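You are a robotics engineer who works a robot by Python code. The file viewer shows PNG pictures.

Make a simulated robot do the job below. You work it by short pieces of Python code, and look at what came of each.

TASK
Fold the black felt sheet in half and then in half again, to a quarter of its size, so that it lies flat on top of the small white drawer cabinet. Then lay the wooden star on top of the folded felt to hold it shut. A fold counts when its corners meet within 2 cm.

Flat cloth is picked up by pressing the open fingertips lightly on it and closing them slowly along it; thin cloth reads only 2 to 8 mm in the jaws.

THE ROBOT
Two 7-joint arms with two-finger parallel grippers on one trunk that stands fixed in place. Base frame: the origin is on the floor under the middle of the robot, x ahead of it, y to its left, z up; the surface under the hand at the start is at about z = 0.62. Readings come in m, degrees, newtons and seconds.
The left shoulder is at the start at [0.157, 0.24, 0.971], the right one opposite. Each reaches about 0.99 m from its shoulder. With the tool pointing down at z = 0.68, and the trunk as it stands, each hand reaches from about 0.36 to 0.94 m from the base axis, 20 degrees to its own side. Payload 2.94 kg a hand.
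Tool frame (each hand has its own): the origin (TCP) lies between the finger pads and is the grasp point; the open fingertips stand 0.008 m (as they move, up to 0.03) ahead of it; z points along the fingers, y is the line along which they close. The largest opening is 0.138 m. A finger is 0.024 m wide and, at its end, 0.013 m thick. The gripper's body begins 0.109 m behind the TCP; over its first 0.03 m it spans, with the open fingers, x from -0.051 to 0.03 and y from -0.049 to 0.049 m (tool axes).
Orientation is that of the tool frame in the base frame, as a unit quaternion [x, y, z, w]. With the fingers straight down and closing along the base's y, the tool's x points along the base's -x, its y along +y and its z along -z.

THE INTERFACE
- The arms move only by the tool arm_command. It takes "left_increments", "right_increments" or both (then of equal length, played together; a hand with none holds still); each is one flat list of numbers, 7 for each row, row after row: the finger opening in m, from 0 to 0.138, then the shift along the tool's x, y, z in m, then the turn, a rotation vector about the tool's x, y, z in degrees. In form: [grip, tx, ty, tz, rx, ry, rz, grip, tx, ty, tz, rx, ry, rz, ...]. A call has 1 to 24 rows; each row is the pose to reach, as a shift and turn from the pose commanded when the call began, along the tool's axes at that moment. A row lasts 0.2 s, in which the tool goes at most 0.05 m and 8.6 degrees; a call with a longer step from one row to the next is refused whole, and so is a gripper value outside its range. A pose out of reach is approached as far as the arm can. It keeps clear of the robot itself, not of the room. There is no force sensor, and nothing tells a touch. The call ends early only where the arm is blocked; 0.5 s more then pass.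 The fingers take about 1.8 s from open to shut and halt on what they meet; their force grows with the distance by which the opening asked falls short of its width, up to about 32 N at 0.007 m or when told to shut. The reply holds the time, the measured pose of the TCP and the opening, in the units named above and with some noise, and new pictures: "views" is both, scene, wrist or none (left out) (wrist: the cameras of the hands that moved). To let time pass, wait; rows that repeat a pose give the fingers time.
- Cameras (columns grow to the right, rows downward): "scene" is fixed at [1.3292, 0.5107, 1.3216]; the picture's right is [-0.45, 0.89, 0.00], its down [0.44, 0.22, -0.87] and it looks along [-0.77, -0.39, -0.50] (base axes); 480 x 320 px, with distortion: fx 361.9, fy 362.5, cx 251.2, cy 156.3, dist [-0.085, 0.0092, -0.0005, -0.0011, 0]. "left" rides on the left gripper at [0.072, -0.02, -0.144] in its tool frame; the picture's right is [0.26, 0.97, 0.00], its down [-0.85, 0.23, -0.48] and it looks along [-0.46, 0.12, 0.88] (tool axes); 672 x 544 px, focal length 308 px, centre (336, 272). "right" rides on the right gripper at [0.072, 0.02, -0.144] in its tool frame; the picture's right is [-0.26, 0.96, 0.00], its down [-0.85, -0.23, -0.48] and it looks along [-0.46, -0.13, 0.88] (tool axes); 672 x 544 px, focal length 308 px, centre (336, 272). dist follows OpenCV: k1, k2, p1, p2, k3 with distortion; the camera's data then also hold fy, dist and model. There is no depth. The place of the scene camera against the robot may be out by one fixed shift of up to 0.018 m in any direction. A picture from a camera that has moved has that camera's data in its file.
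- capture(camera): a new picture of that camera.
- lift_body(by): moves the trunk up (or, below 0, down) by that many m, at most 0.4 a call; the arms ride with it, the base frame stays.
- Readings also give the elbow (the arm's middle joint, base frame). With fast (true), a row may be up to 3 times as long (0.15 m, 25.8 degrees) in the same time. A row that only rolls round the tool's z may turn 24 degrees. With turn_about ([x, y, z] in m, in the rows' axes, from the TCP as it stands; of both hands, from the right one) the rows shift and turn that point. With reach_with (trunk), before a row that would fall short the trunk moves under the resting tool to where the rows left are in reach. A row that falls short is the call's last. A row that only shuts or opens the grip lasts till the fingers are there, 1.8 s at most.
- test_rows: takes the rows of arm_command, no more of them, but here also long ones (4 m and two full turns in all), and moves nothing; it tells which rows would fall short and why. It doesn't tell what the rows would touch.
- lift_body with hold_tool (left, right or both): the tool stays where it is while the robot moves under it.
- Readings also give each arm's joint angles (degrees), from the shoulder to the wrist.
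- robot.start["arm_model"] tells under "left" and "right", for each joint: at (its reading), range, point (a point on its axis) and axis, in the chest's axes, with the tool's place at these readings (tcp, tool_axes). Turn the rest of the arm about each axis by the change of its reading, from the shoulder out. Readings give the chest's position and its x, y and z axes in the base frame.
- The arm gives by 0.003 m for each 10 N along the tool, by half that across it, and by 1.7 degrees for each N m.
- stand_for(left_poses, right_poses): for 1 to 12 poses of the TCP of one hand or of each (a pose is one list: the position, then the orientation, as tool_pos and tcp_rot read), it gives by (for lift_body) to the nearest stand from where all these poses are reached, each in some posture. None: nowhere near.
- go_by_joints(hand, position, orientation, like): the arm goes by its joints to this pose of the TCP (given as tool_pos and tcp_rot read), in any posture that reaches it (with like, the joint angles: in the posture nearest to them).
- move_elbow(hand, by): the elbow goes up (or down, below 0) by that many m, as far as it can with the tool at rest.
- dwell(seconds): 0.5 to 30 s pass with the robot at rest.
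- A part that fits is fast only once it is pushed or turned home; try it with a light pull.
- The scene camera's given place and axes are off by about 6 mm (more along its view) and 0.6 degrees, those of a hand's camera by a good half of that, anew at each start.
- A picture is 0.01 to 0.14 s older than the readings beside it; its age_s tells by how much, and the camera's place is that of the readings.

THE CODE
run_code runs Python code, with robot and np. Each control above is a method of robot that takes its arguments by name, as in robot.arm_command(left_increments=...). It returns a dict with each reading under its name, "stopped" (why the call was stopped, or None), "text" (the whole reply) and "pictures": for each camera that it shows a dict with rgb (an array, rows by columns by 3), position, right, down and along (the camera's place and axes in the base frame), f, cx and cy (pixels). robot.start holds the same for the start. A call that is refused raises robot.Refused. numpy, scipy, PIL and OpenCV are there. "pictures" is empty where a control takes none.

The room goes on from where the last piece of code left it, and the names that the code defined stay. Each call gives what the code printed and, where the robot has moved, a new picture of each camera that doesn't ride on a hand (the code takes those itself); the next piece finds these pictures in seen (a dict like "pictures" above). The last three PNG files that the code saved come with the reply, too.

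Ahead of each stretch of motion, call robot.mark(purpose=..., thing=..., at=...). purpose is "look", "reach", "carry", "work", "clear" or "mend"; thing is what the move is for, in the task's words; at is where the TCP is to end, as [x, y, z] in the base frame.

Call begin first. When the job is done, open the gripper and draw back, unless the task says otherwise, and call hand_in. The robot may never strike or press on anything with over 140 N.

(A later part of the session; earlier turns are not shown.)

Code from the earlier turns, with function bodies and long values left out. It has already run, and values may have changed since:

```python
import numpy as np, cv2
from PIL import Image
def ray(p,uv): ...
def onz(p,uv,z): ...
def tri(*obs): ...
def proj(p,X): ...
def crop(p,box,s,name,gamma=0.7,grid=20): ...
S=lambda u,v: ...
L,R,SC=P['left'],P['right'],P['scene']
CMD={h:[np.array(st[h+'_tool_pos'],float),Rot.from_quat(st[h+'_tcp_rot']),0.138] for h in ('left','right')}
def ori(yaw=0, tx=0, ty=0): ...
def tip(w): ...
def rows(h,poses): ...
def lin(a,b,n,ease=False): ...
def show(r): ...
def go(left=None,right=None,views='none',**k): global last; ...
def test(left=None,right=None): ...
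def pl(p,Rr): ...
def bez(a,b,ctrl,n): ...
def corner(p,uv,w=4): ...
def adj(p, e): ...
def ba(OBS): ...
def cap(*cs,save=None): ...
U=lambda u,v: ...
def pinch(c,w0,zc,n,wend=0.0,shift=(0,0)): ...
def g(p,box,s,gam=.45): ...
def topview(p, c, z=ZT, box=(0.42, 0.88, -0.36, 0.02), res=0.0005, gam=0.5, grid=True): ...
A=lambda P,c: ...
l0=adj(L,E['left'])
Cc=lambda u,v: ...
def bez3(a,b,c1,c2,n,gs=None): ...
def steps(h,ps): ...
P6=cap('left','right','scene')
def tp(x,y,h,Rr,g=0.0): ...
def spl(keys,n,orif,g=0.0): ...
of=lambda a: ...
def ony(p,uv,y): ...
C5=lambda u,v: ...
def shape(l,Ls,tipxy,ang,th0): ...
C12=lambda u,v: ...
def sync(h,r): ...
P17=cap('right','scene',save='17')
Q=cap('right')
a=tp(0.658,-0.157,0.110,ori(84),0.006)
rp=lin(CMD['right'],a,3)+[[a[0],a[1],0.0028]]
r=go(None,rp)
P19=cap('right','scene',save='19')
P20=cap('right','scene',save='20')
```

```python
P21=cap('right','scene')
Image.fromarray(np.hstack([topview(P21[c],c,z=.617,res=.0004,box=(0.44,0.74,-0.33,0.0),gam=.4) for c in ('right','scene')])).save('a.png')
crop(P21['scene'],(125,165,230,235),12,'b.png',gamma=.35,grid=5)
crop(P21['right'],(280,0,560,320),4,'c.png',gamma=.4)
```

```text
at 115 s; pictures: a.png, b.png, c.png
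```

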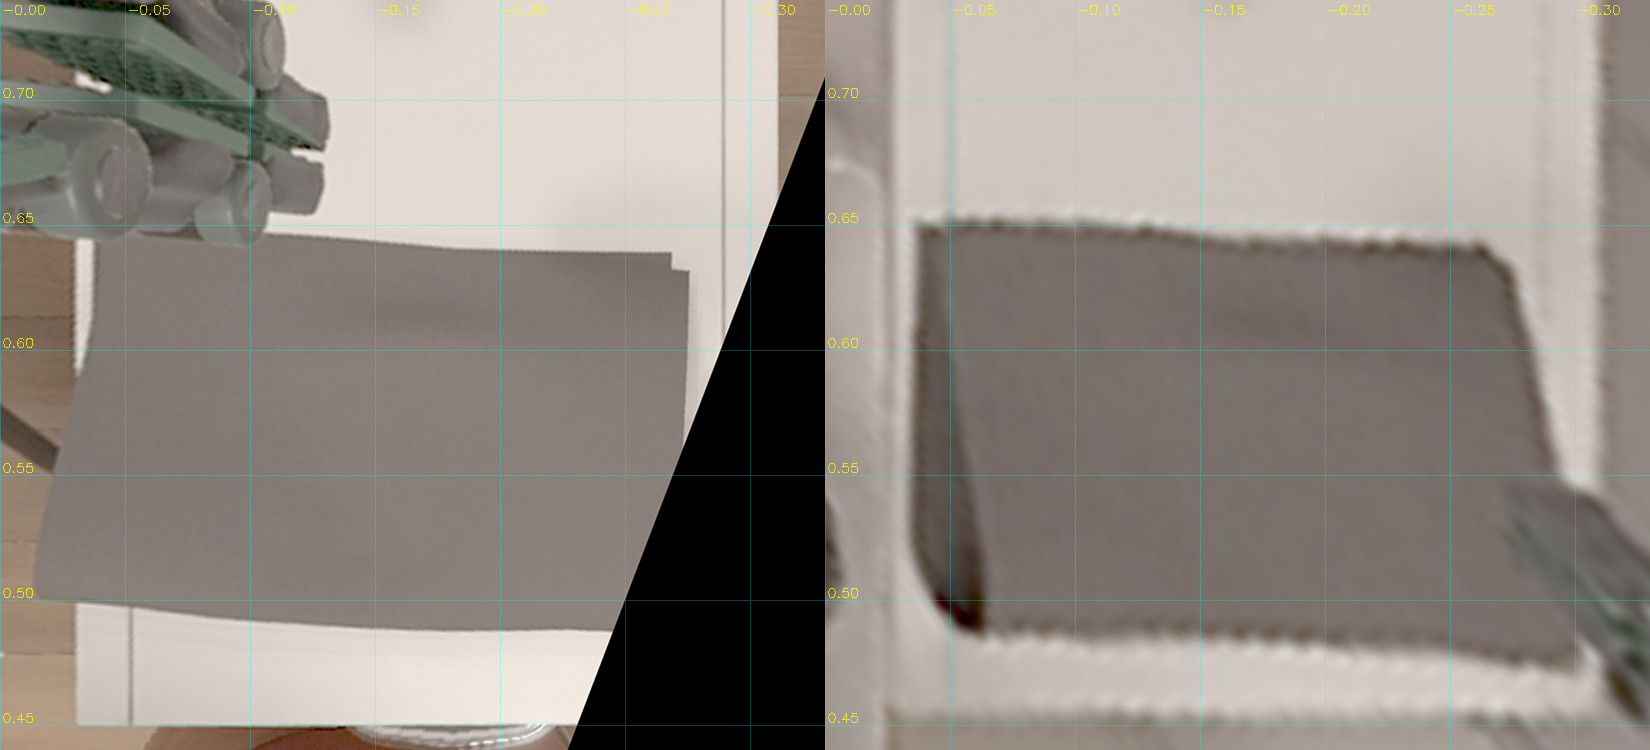

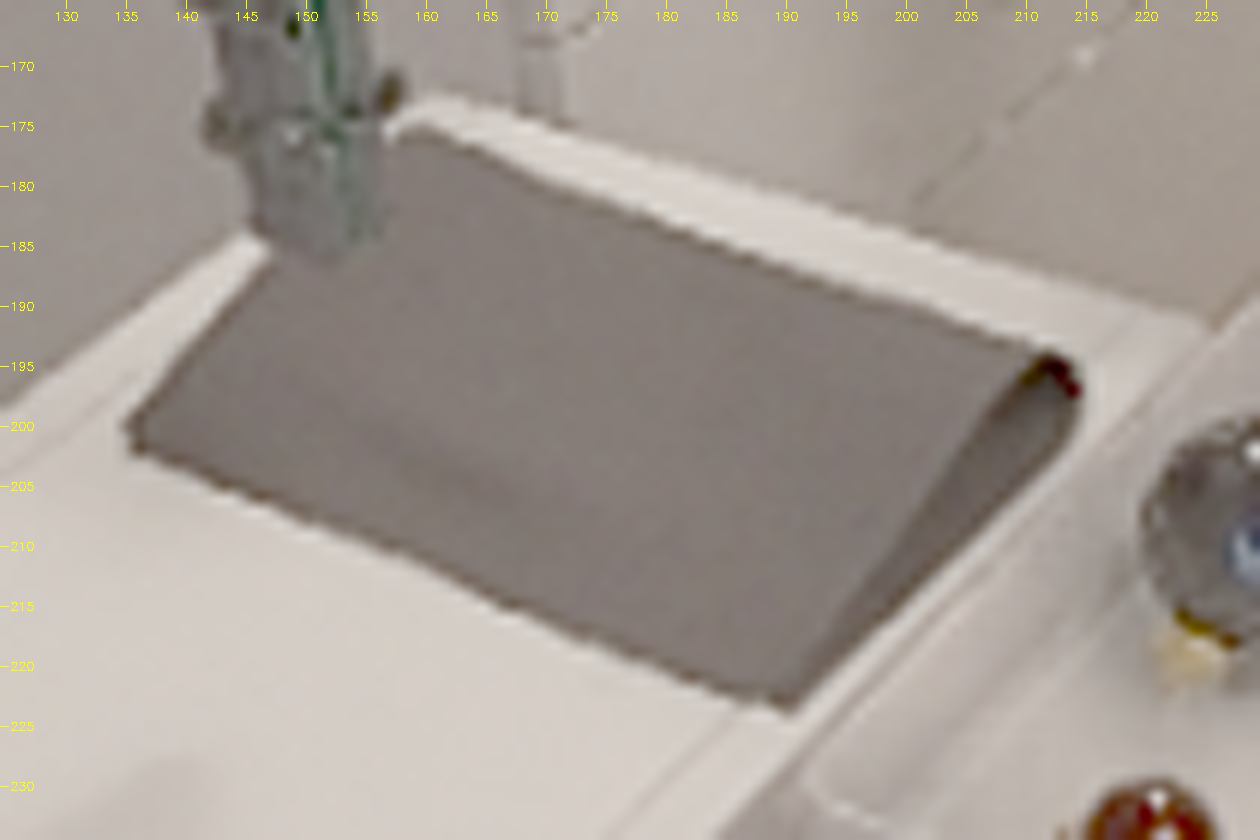

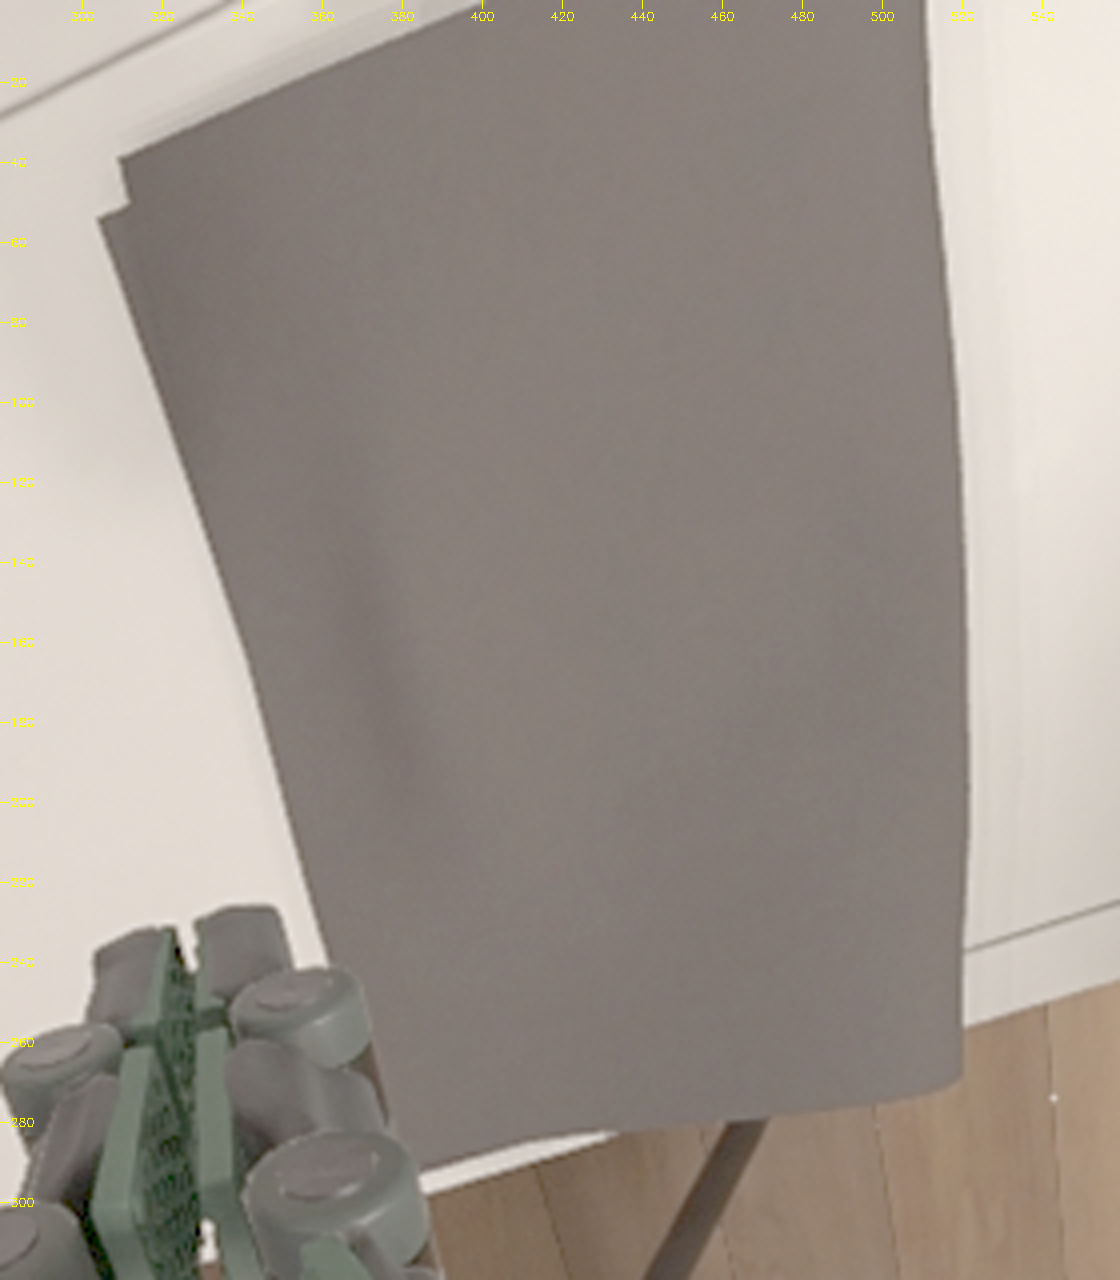

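```python
P22=cap('left');l2=A(P22,'left')
crop(P22['left'],(250,60,450,280),5,'a.png',gamma=.8)
print(P22['left']['position'],P6['left']['position'])
```

```text
[0.3901 0.5379 1.0441] [0.388  0.5369 1.0457]
at 115 s; pictures: a.png
```

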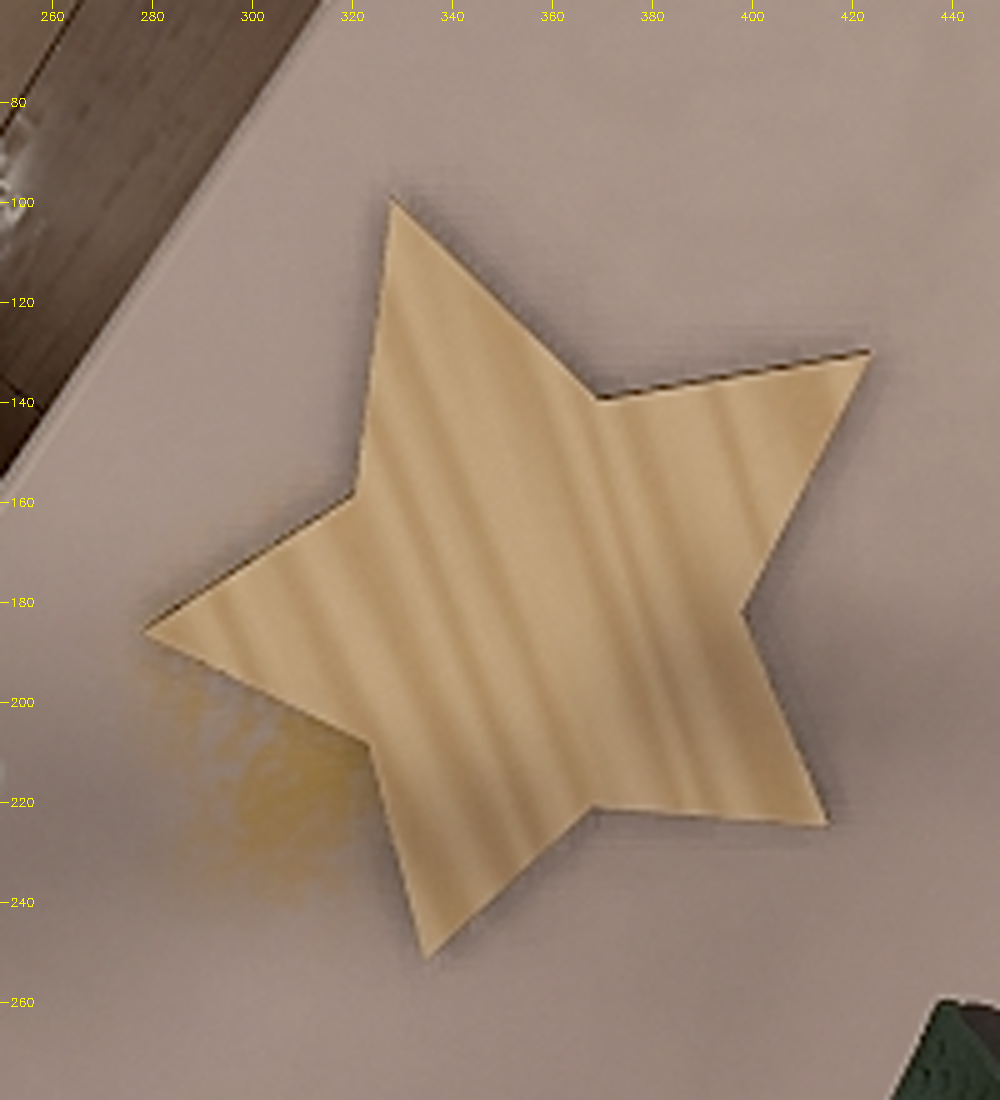

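```python
K=lambda u,v:(250+(u+.5)/5-.5,60+(v+.5)/5-.5)
tips2=[K(392,199),K(871,353),K(829,824),K(426,959),K(143,633)];not2=[K(598,401),K(743,611),K(593,807),K(371,744),K(355,493)]
for a,b in [(tips2[2],(610,162.5)),(tips2[3],(576.5,106.7)),(tips2[4],(643.7,20.7)),(not2[2],(610.3,122.7)),(not2[1],(647.5,129.5)),(not2[3],(622,76.5))]:
    print(tri((l2,a),(l0,b)),tri((P22['left'],a),(L,b)))
for z in (0.740,):
    T=np.array([onz(l2,uv,z) for uv in tips2]);Nn=np.array([onz(l2,uv,z) for uv in not2]);c=T.mean(0);print(c,Nn.mean(0))
    for q in list(T)+list(Nn): print(q,np.linalg.norm(q-c).round(4),np.degrees(np.arctan2(*(q-c)[1::-1])).round(1))
print('edge',onz(l2,(643.7*0+0,0),0.74))
print('thickness', [ (z,onz(l0,(606,163),z)[:2]-onz(l0,(609.5,162.7),0.74)[:2]) for z in (0.736,0.735,0.734,0.733)])
```

```text
(array([0.5154, 0.5063, 0.7513]), [0.0003, 0.0003]) (array([0.5156, 0.5078, 0.7516]), [0.0019, 0.0019])
(array([0.4733, 0.4306, 0.7488]), [0.0004, 0.0004]) (array([0.4739, 0.4326, 0.749 ]), [0.0021, 0.0021])
(array([0.3884, 0.4485, 0.7494]), [0.0004, 0.0004]) (array([0.3894, 0.45  , 0.7496]), [0.002, 0.002])
(array([0.4773, 0.4782, 0.7498]), [0.0003, 0.0003]) (array([0.4778, 0.4799, 0.75  ]), [0.0019, 0.0019])
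(array([0.4723, 0.5247, 0.7507]), [0.0003, 0.0003]) (array([0.4728, 0.526 , 0.751 ]), [0.0019, 0.0019])
(array([0.4351, 0.4598, 0.7501]), [0.0002, 0.0002]) (array([0.4359, 0.4614, 0.7503]), [0.0019, 0.0019])
[0.4451 0.497  0.74  ] [0.4452 0.497  0.74  ]
[0.3791 0.5346 0.74  ] 0.076 150.3
[0.4606 0.5714 0.74  ] 0.0761 78.2
[0.5207 0.5053 0.74  ] 0.0761 6.3
[0.4763 0.4277 0.74  ] 0.076 -65.8
[0.3888 0.4458 0.74  ] 0.0761 -137.8
[0.4284 0.5339 0.74  ] 0.0405 114.4
[0.4757 0.5244 0.74  ] 0.0411 41.9
[0.4806 0.4764 0.74  ] 0.041 -30.1
[0.437  0.4572 0.74  ] 0.0405 -101.5
[0.4043 0.4928 0.74  ] 0.041 -174.2
edge [0.1463 0.425  0.74  ]
thickness [(0.736, array([ 0.0012, -0.0006])), (0.735, array([0.0011, 0.0002])), (0.734, array([0.0011, 0.0011])), (0.733, array([0.001 , 0.0019]))]
at 115 s; pictures: none, as the robot has not moved
```

```python
rp=bez(CMD['right'],[[0.558,-0.152,0.685],ori(-2),.078],[0.58,-0.153,0.765],14)
print(steps('right',rp))
t=test(None,rp+[[[0.558,-0.152,0.646],ori(-2),.078],tp(0.565,-0.15,0.11,ori(-2)),tp(0.565,-0.17,0.10,ori(-2,tx=30)),tp(0.565,-0.23,0.03,ori(-2,tx=70)),tp(0.565,-0.30,0.05,ori(-2,tx=70))])
if 'short' not in t['text']:
    robot.mark(purpose='reach',thing='black felt sheet, centre line of the doubled felt',at=[0.558,-0.152,0.646])
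    r=go(None,rp);print(r['chest position'])
    if r['stopped']: sync('right',r)
    P23=cap('right',save='23')
    Image.fromarray(topview(P23['right'],'right',z=.619,res=.0003,box=(0.46,0.70,-0.32,0.0),gam=.4)).save('a.png')
```

```text
(np.float64(0.01164653385524248), np.float64(7.8556286514893445))
every row is in reach
t 118.4 stopped None
left [0.4373 0.4814 0.9003] err [-2.7  1.4  0.3] rot err [-0.   0.2  0. ] grip 0.1096 J [109.3, 124.5, -67.2, 130.4, 120.6, -100.3, -30.4] elb [0.1093, 0.5946, 1.0807]
right [ 0.5576 -0.1521  0.6859] err [-0.4 -0.1  0.9] rot err [-0.1 -0.1 -0.2] grip 0.0781 J [83.2, 63.7, -60.7, 132.2, 86.4, -92.9, 88.4] elb [0.438, -0.4886, 0.9274]
[0.1115, -0.0007, 0.9518]
at 118 s; pictures: scene, right23.png, a.png
```

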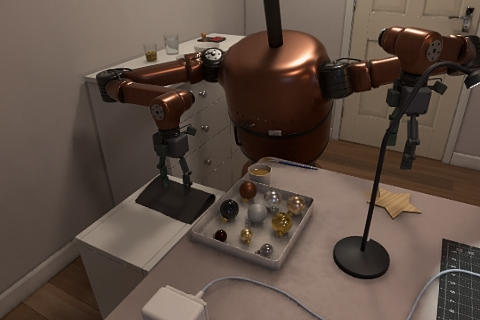

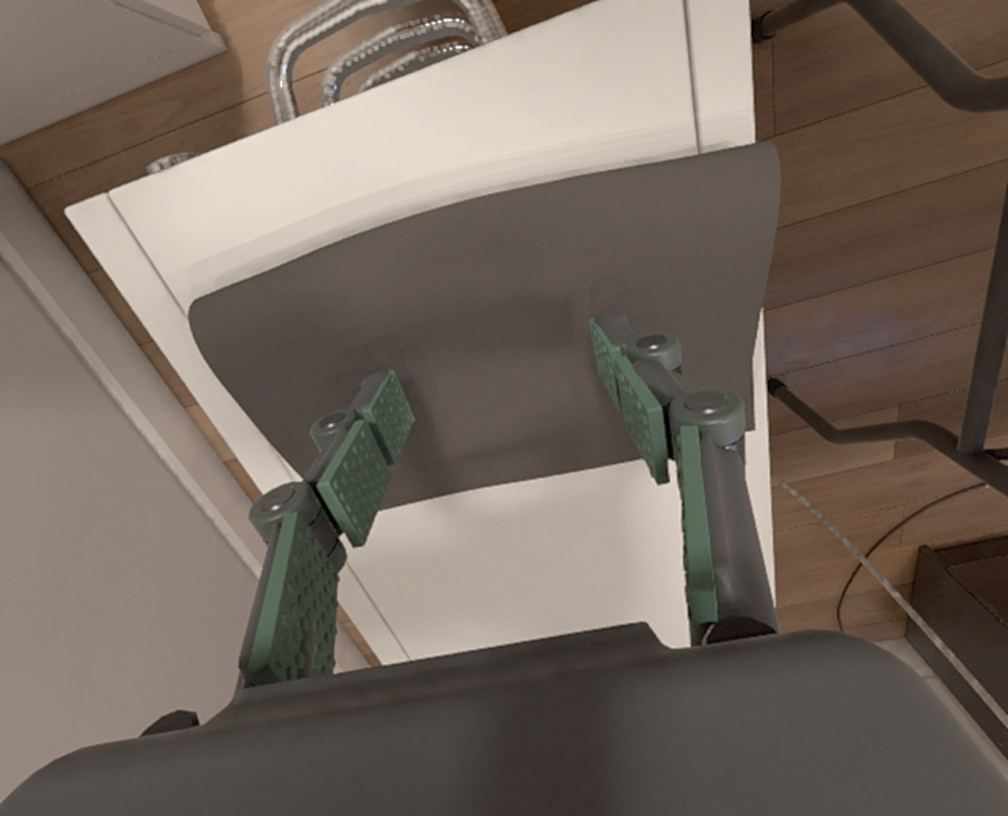

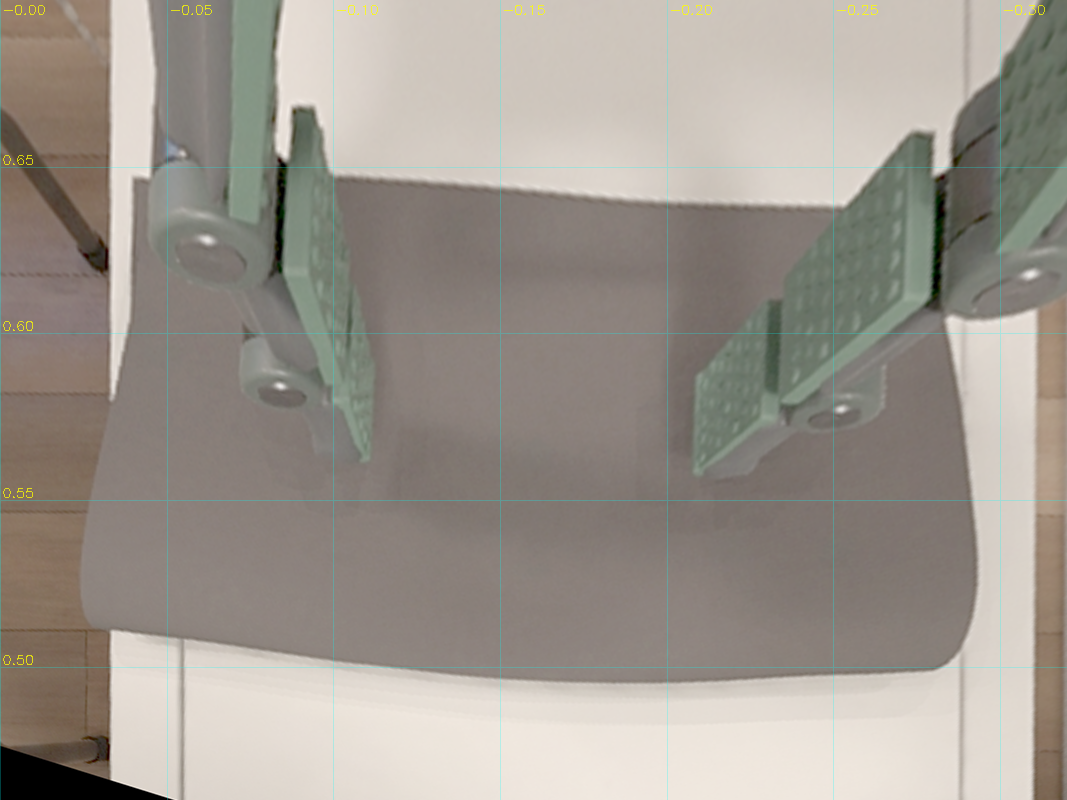

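```python
robot.mark(purpose='work',thing='pinch the centre line of the doubled black felt sheet',at=[0.556,-0.152,0.652])
zc=lambda w:0.6518-(0.0302-tip(w))
Rr=ori(-2.3)
b=[np.array([0.556,-0.152,zc(.078)]),Rr,.078]
rp=lin(CMD['right'],b,9,True)+[b]
r=go(None,rp)
if r['stopped']: sync('right',r)
else:
    P24=cap('right',save='24')
    rp=[[np.array([0.556,-0.152,zc(w)]),Rr,w] for w in (.070,.061,.052,.043,.034)]
    r=go(None,rp)
    if r['stopped']: sync('right',r)
P25=cap('right','scene',save='25')
```

```text
t 120.4 stopped None
left [0.4371 0.4814 0.9005] err [-2.9  1.4  0.5] rot err [-0.   0.2  0. ] grip 0.1096 J [109.3, 124.5, -67.2, 130.4, 120.6, -100.3, -30.4] elb [0.1093, 0.5946, 1.0807]
right [ 0.5565 -0.1532  0.6495] err [ 0.5    -1.2     3.1264] rot err [-0.  -0.2  0.2] grip 0.0785 J [79.6, 62.6, -63.2, 131.9, 80.9, -90.8, 87.9] elb [0.436, -0.4922, 0.9052]
t 122.4 stopped None
left [0.4373 0.4814 0.9004] err [-2.7  1.4  0.4] rot err [-0.   0.2  0. ] grip 0.1096 J [109.3, 124.5, -67.2, 130.4, 120.6, -100.3, -30.4] elb [0.1093, 0.5946, 1.0807]
right [ 0.5554 -0.1526  0.6529] err [-0.6    -0.6     1.5146] rot err [-0.1 -0.3  0.2] grip 0.0315 J [79.7, 62.9, -62.9, 132.3, 81.1, -90.9, 88.2] elb [0.4337, -0.4938, 0.9097]
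at 123 s; pictures: scene, right24.png, right25.png, scene25.png
```

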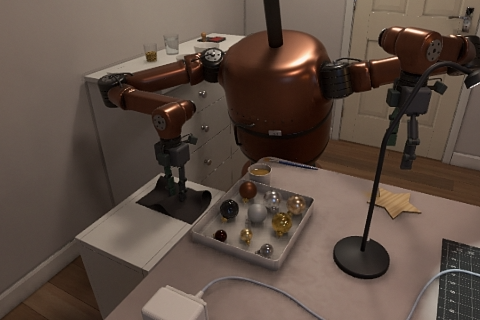

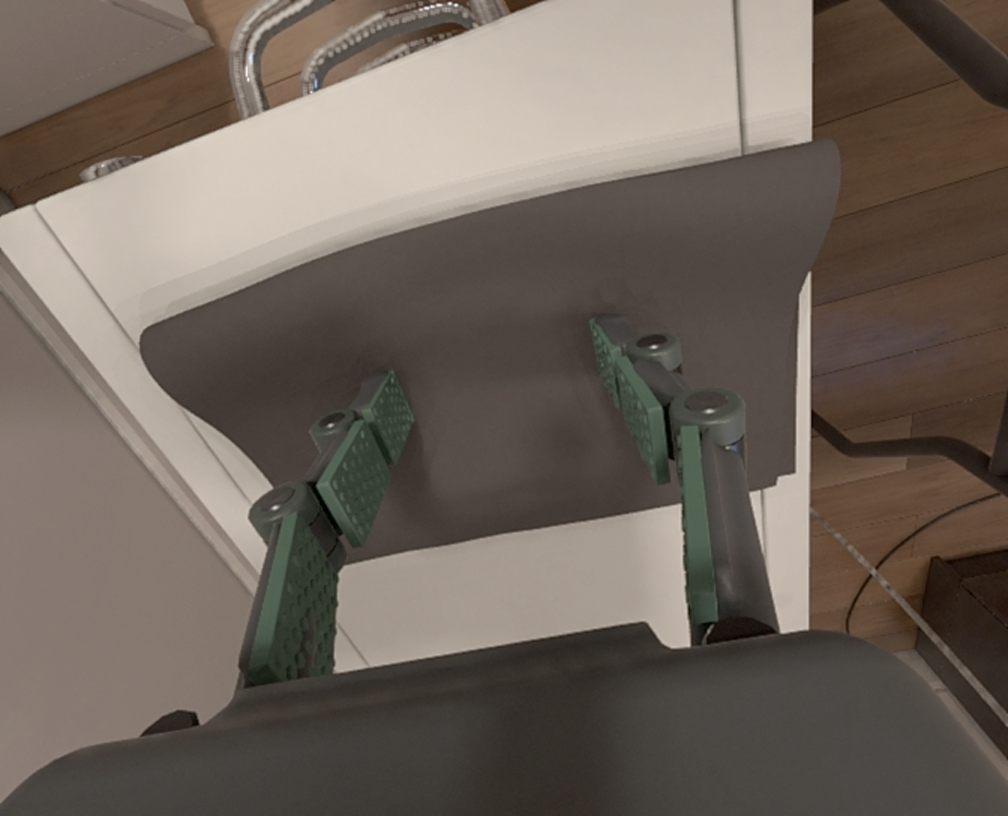

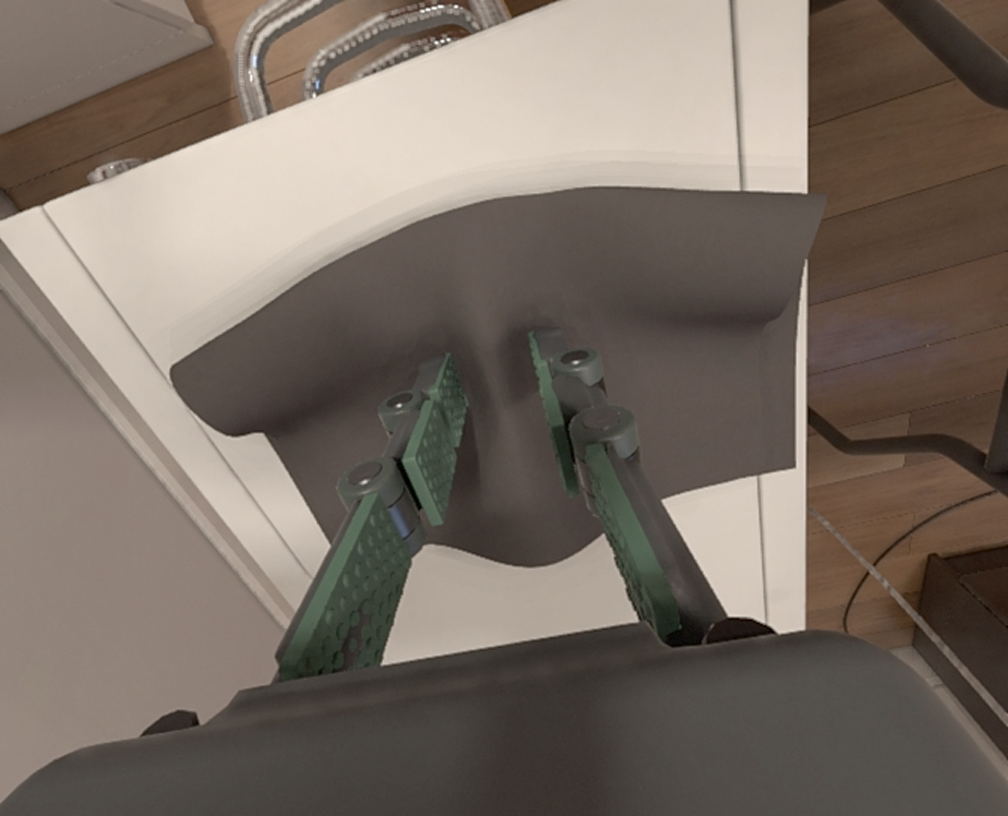

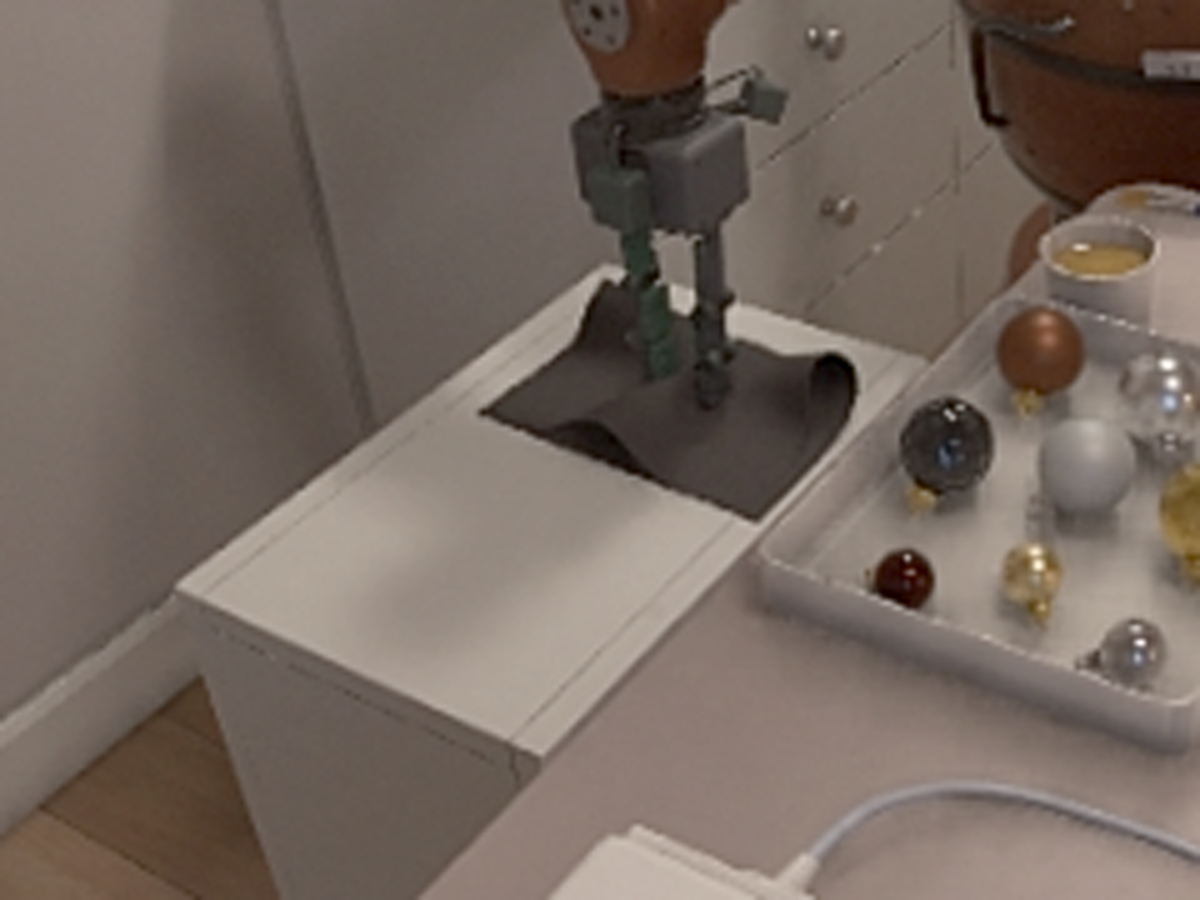

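```python
robot.mark(purpose='mend',thing='black felt sheet: new grip at the crease, to catch both layers',at=[0.512,-0.153,0.675])
rp=[[np.array([0.556,-0.152,zc(w)+0.001]),Rr,w] for w in (.043,.052,.061,.070,.078)]
rp+=[rp[-1]]
rp+=bez(rp[-1],[[0.514,-0.153,0.672],Rr,.072],[0.553,-0.152,0.69],8)
t=test(None,rp+[[[0.505,-0.153,0.646],Rr,.07],tp(0.51,-0.15,0.11,Rr)])
if 'short' not in t['text']:
    r=go(None,rp)
    if r['stopped']: sync('right',r)
    P26=cap('right','scene',save='26')
    Image.fromarray(topview(P26['right'],'right',z=.619,res=.0003,box=(0.46,0.70,-0.32,0.0),gam=.4)).save('a.png')
```

```text
every row is in reach
t 126.2 stopped None
left [0.4372 0.4813 0.9004] err [-2.8  1.3  0.4] rot err [-0.   0.2  0. ] grip 0.1096 J [109.3, 124.5, -67.2, 130.4, 120.6, -100.3, -30.4] elb [0.1093, 0.5946, 1.0807]
right [ 0.5143 -0.153   0.6709] err [ 0.3  0.  -1.1] rot err [ 0.5 -0.1  0.1] grip 0.0721 J [79.8, 65.6, -60.6, 140.1, 84.0, -92.0, 93.5] elb [0.4208, -0.5031, 0.9182]
at 126 s; pictures: scene, right26.png, scene26.png, a.png
```

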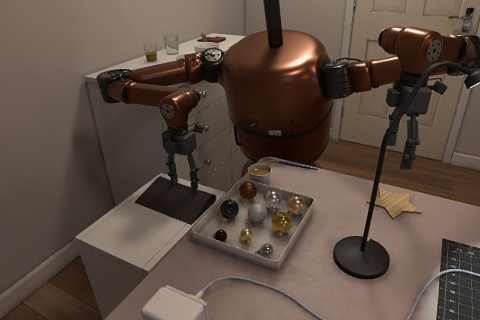

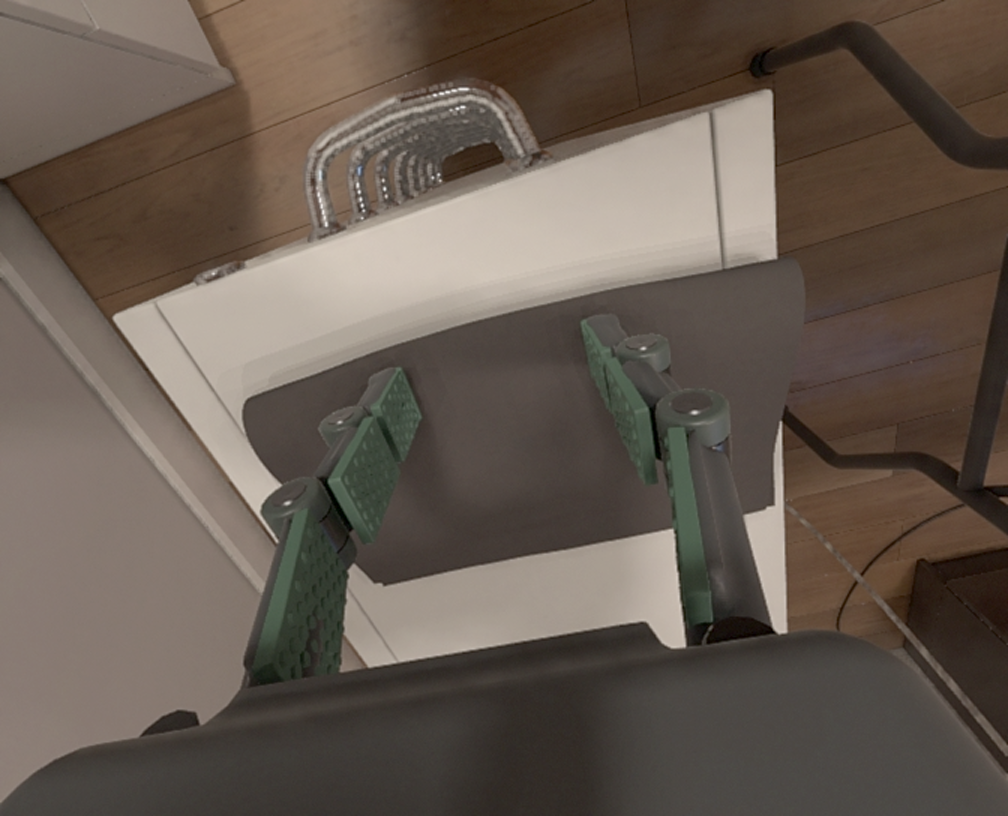

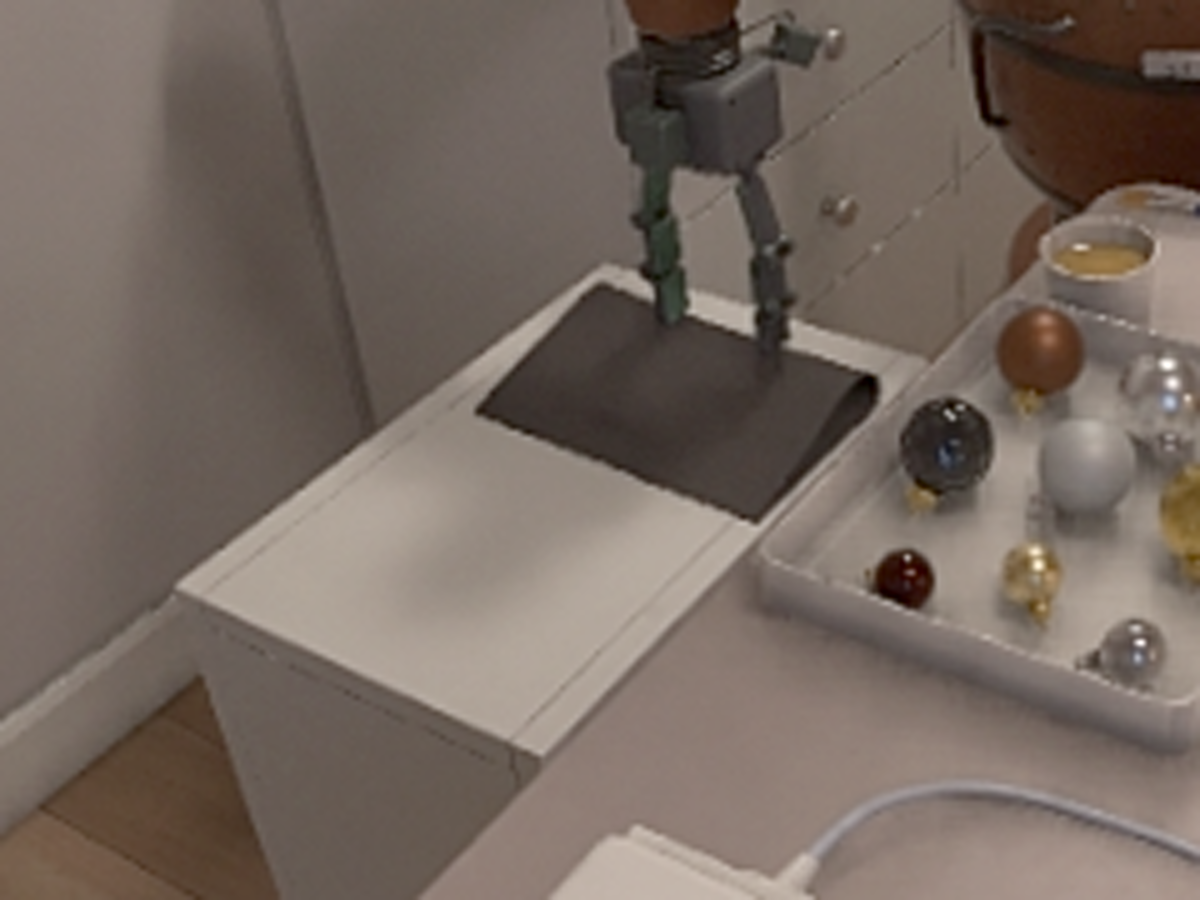

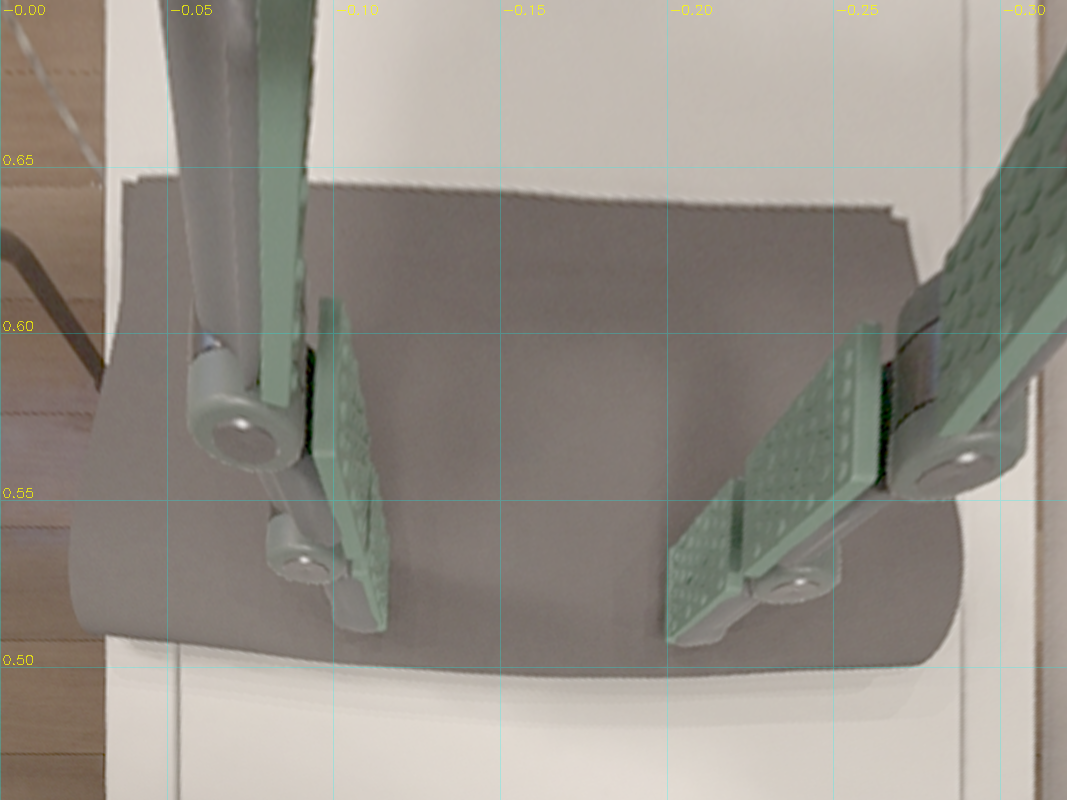

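```python
robot.mark(purpose='work',thing='pinch the crease of the doubled black felt sheet',at=[0.503,-0.149,0.653])
zc=lambda w:0.6530-(0.0302-tip(w))
b=[np.array([0.503,-0.149,zc(.072)]),Rr,.072]
rp=bez(CMD['right'],b,[0.503,-0.149,0.672],7)+[b]
r=go(None,rp)
if r['stopped']: sync('right',r)
else:
    P27=cap('right',save='27')
    rp=[[np.array([0.503,-0.149,zc(w)]),Rr,w] for w in (.066,.060,.053,.046)]
    r=go(None,rp)
    if r['stopped']: sync('right',r)
P28=cap('right','scene',save='28')
```

```text
t 127.9 stopped None
left [0.4372 0.4814 0.9004] err [-2.8  1.4  0.4] rot err [-0.   0.2  0. ] grip 0.1096 J [109.4, 124.5, -67.1, 130.4, 120.6, -100.4, -30.4] elb [0.1094, 0.5933, 1.0788]
right [ 0.503  -0.1507  0.6499] err [ 0.     -1.7     1.3281] rot err [ 0.5 -0.1  0.1] grip 0.0726 J [78.2, 64.9, -63.4, 141.3, 80.1, -90.6, 95.0] elb [0.4229, -0.4995, 0.9082]
t 130.2 stopped None
left [0.4372 0.4814 0.9004] err [-2.8  1.4  0.4] rot err [-0.   0.2  0. ] grip 0.1096 J [109.4, 124.5, -67.1, 130.4, 120.6, -100.4, -30.4] elb [0.1087, 0.5962, 1.08]
right [ 0.5029 -0.1503  0.6518] err [-0.1    -1.3     0.0677] rot err [-0.  -0.2  0. ] grip 0.0439 J [78.6, 64.6, -63.5, 141.4, 80.3, -91.1, 95.6] elb [0.424, -0.4971, 0.9082]
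at 130 s; pictures: scene, right27.png, right28.png, scene28.png
```

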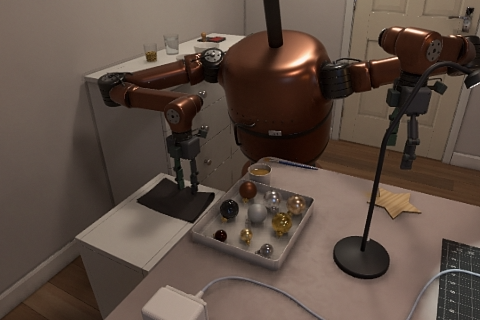

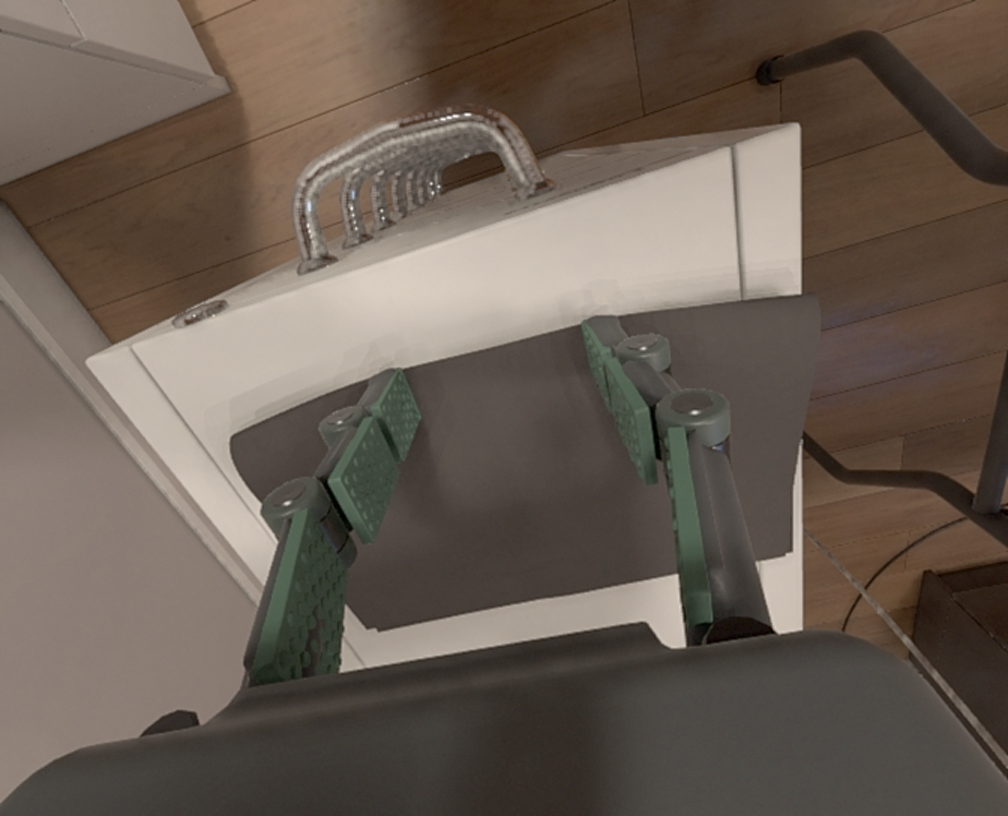

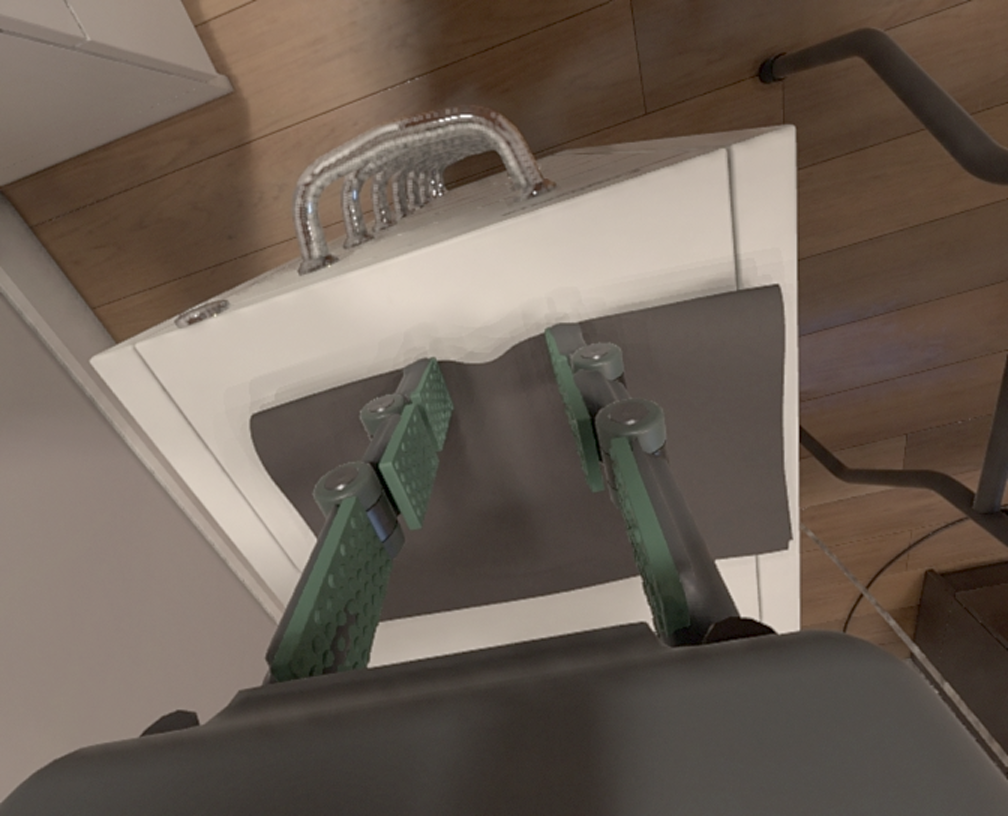

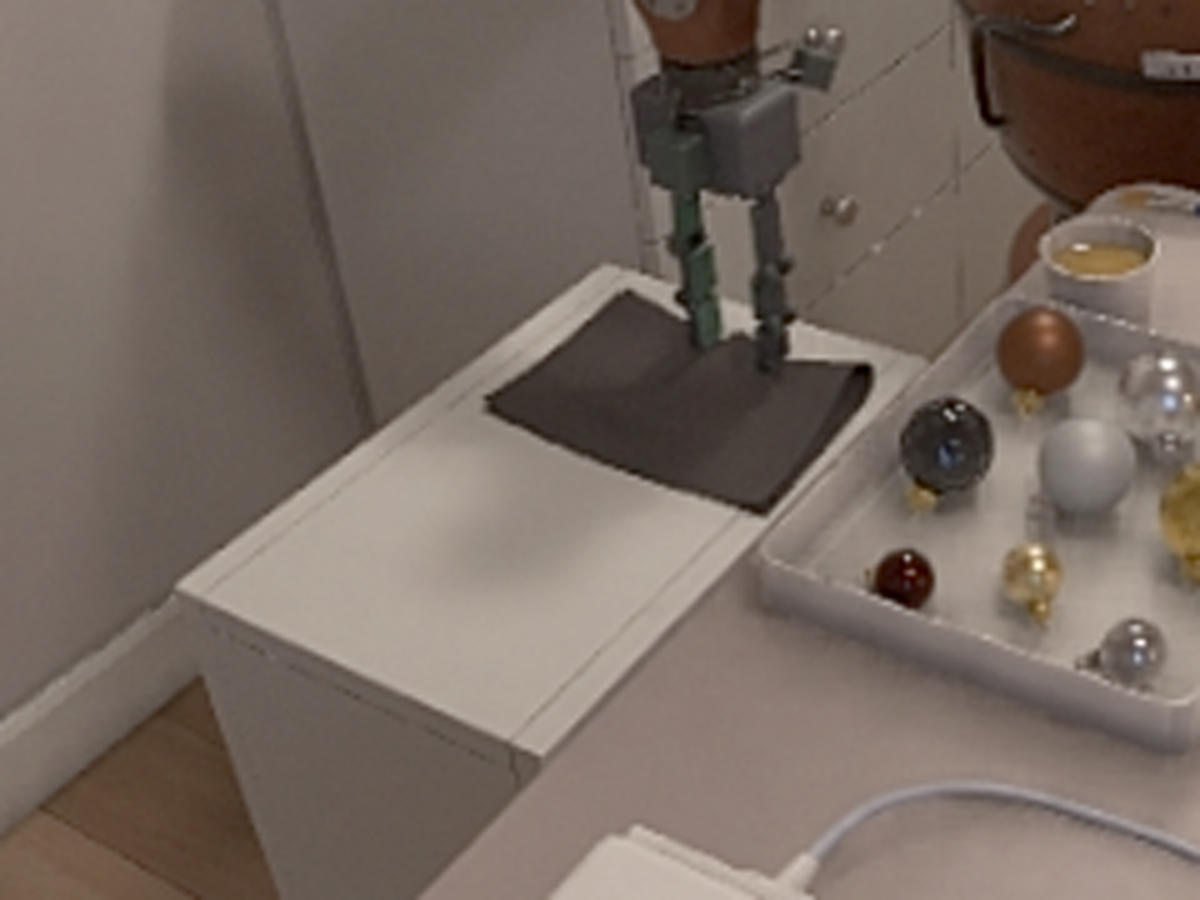

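```python
rp=[[np.array([0.503,-0.149,z]),Rr,w] for z,w in ((0.6513,.038),(0.6516,.031),(0.6518,.024),(0.652,.018),(0.652,.012))]
r=go(None,rp)
if r['stopped']: sync('right',r)
P29=cap('right','scene',save='29')
crop(P29['right'],(230,170,440,380),5,'a.png',gamma=.45)
```

```text
t 132.8 stopped None
left [0.4372 0.4814 0.9003] err [-2.8  1.4  0.3] rot err [-0.   0.2  0. ] grip 0.1096 J [109.3, 124.5, -67.1, 130.4, 120.6, -100.4, -30.4] elb [0.1087, 0.5962, 1.08]
right [ 0.5031 -0.1502  0.6521] err [ 0.1 -1.2  0.1] rot err [ 0.1 -0.1  0. ] grip 0.0099 J [78.6, 64.6, -63.4, 141.4, 80.4, -91.1, 95.5] elb [0.426, -0.5013, 0.9072]
at 133 s; pictures: scene, right29.png, scene29.png, a.png
```

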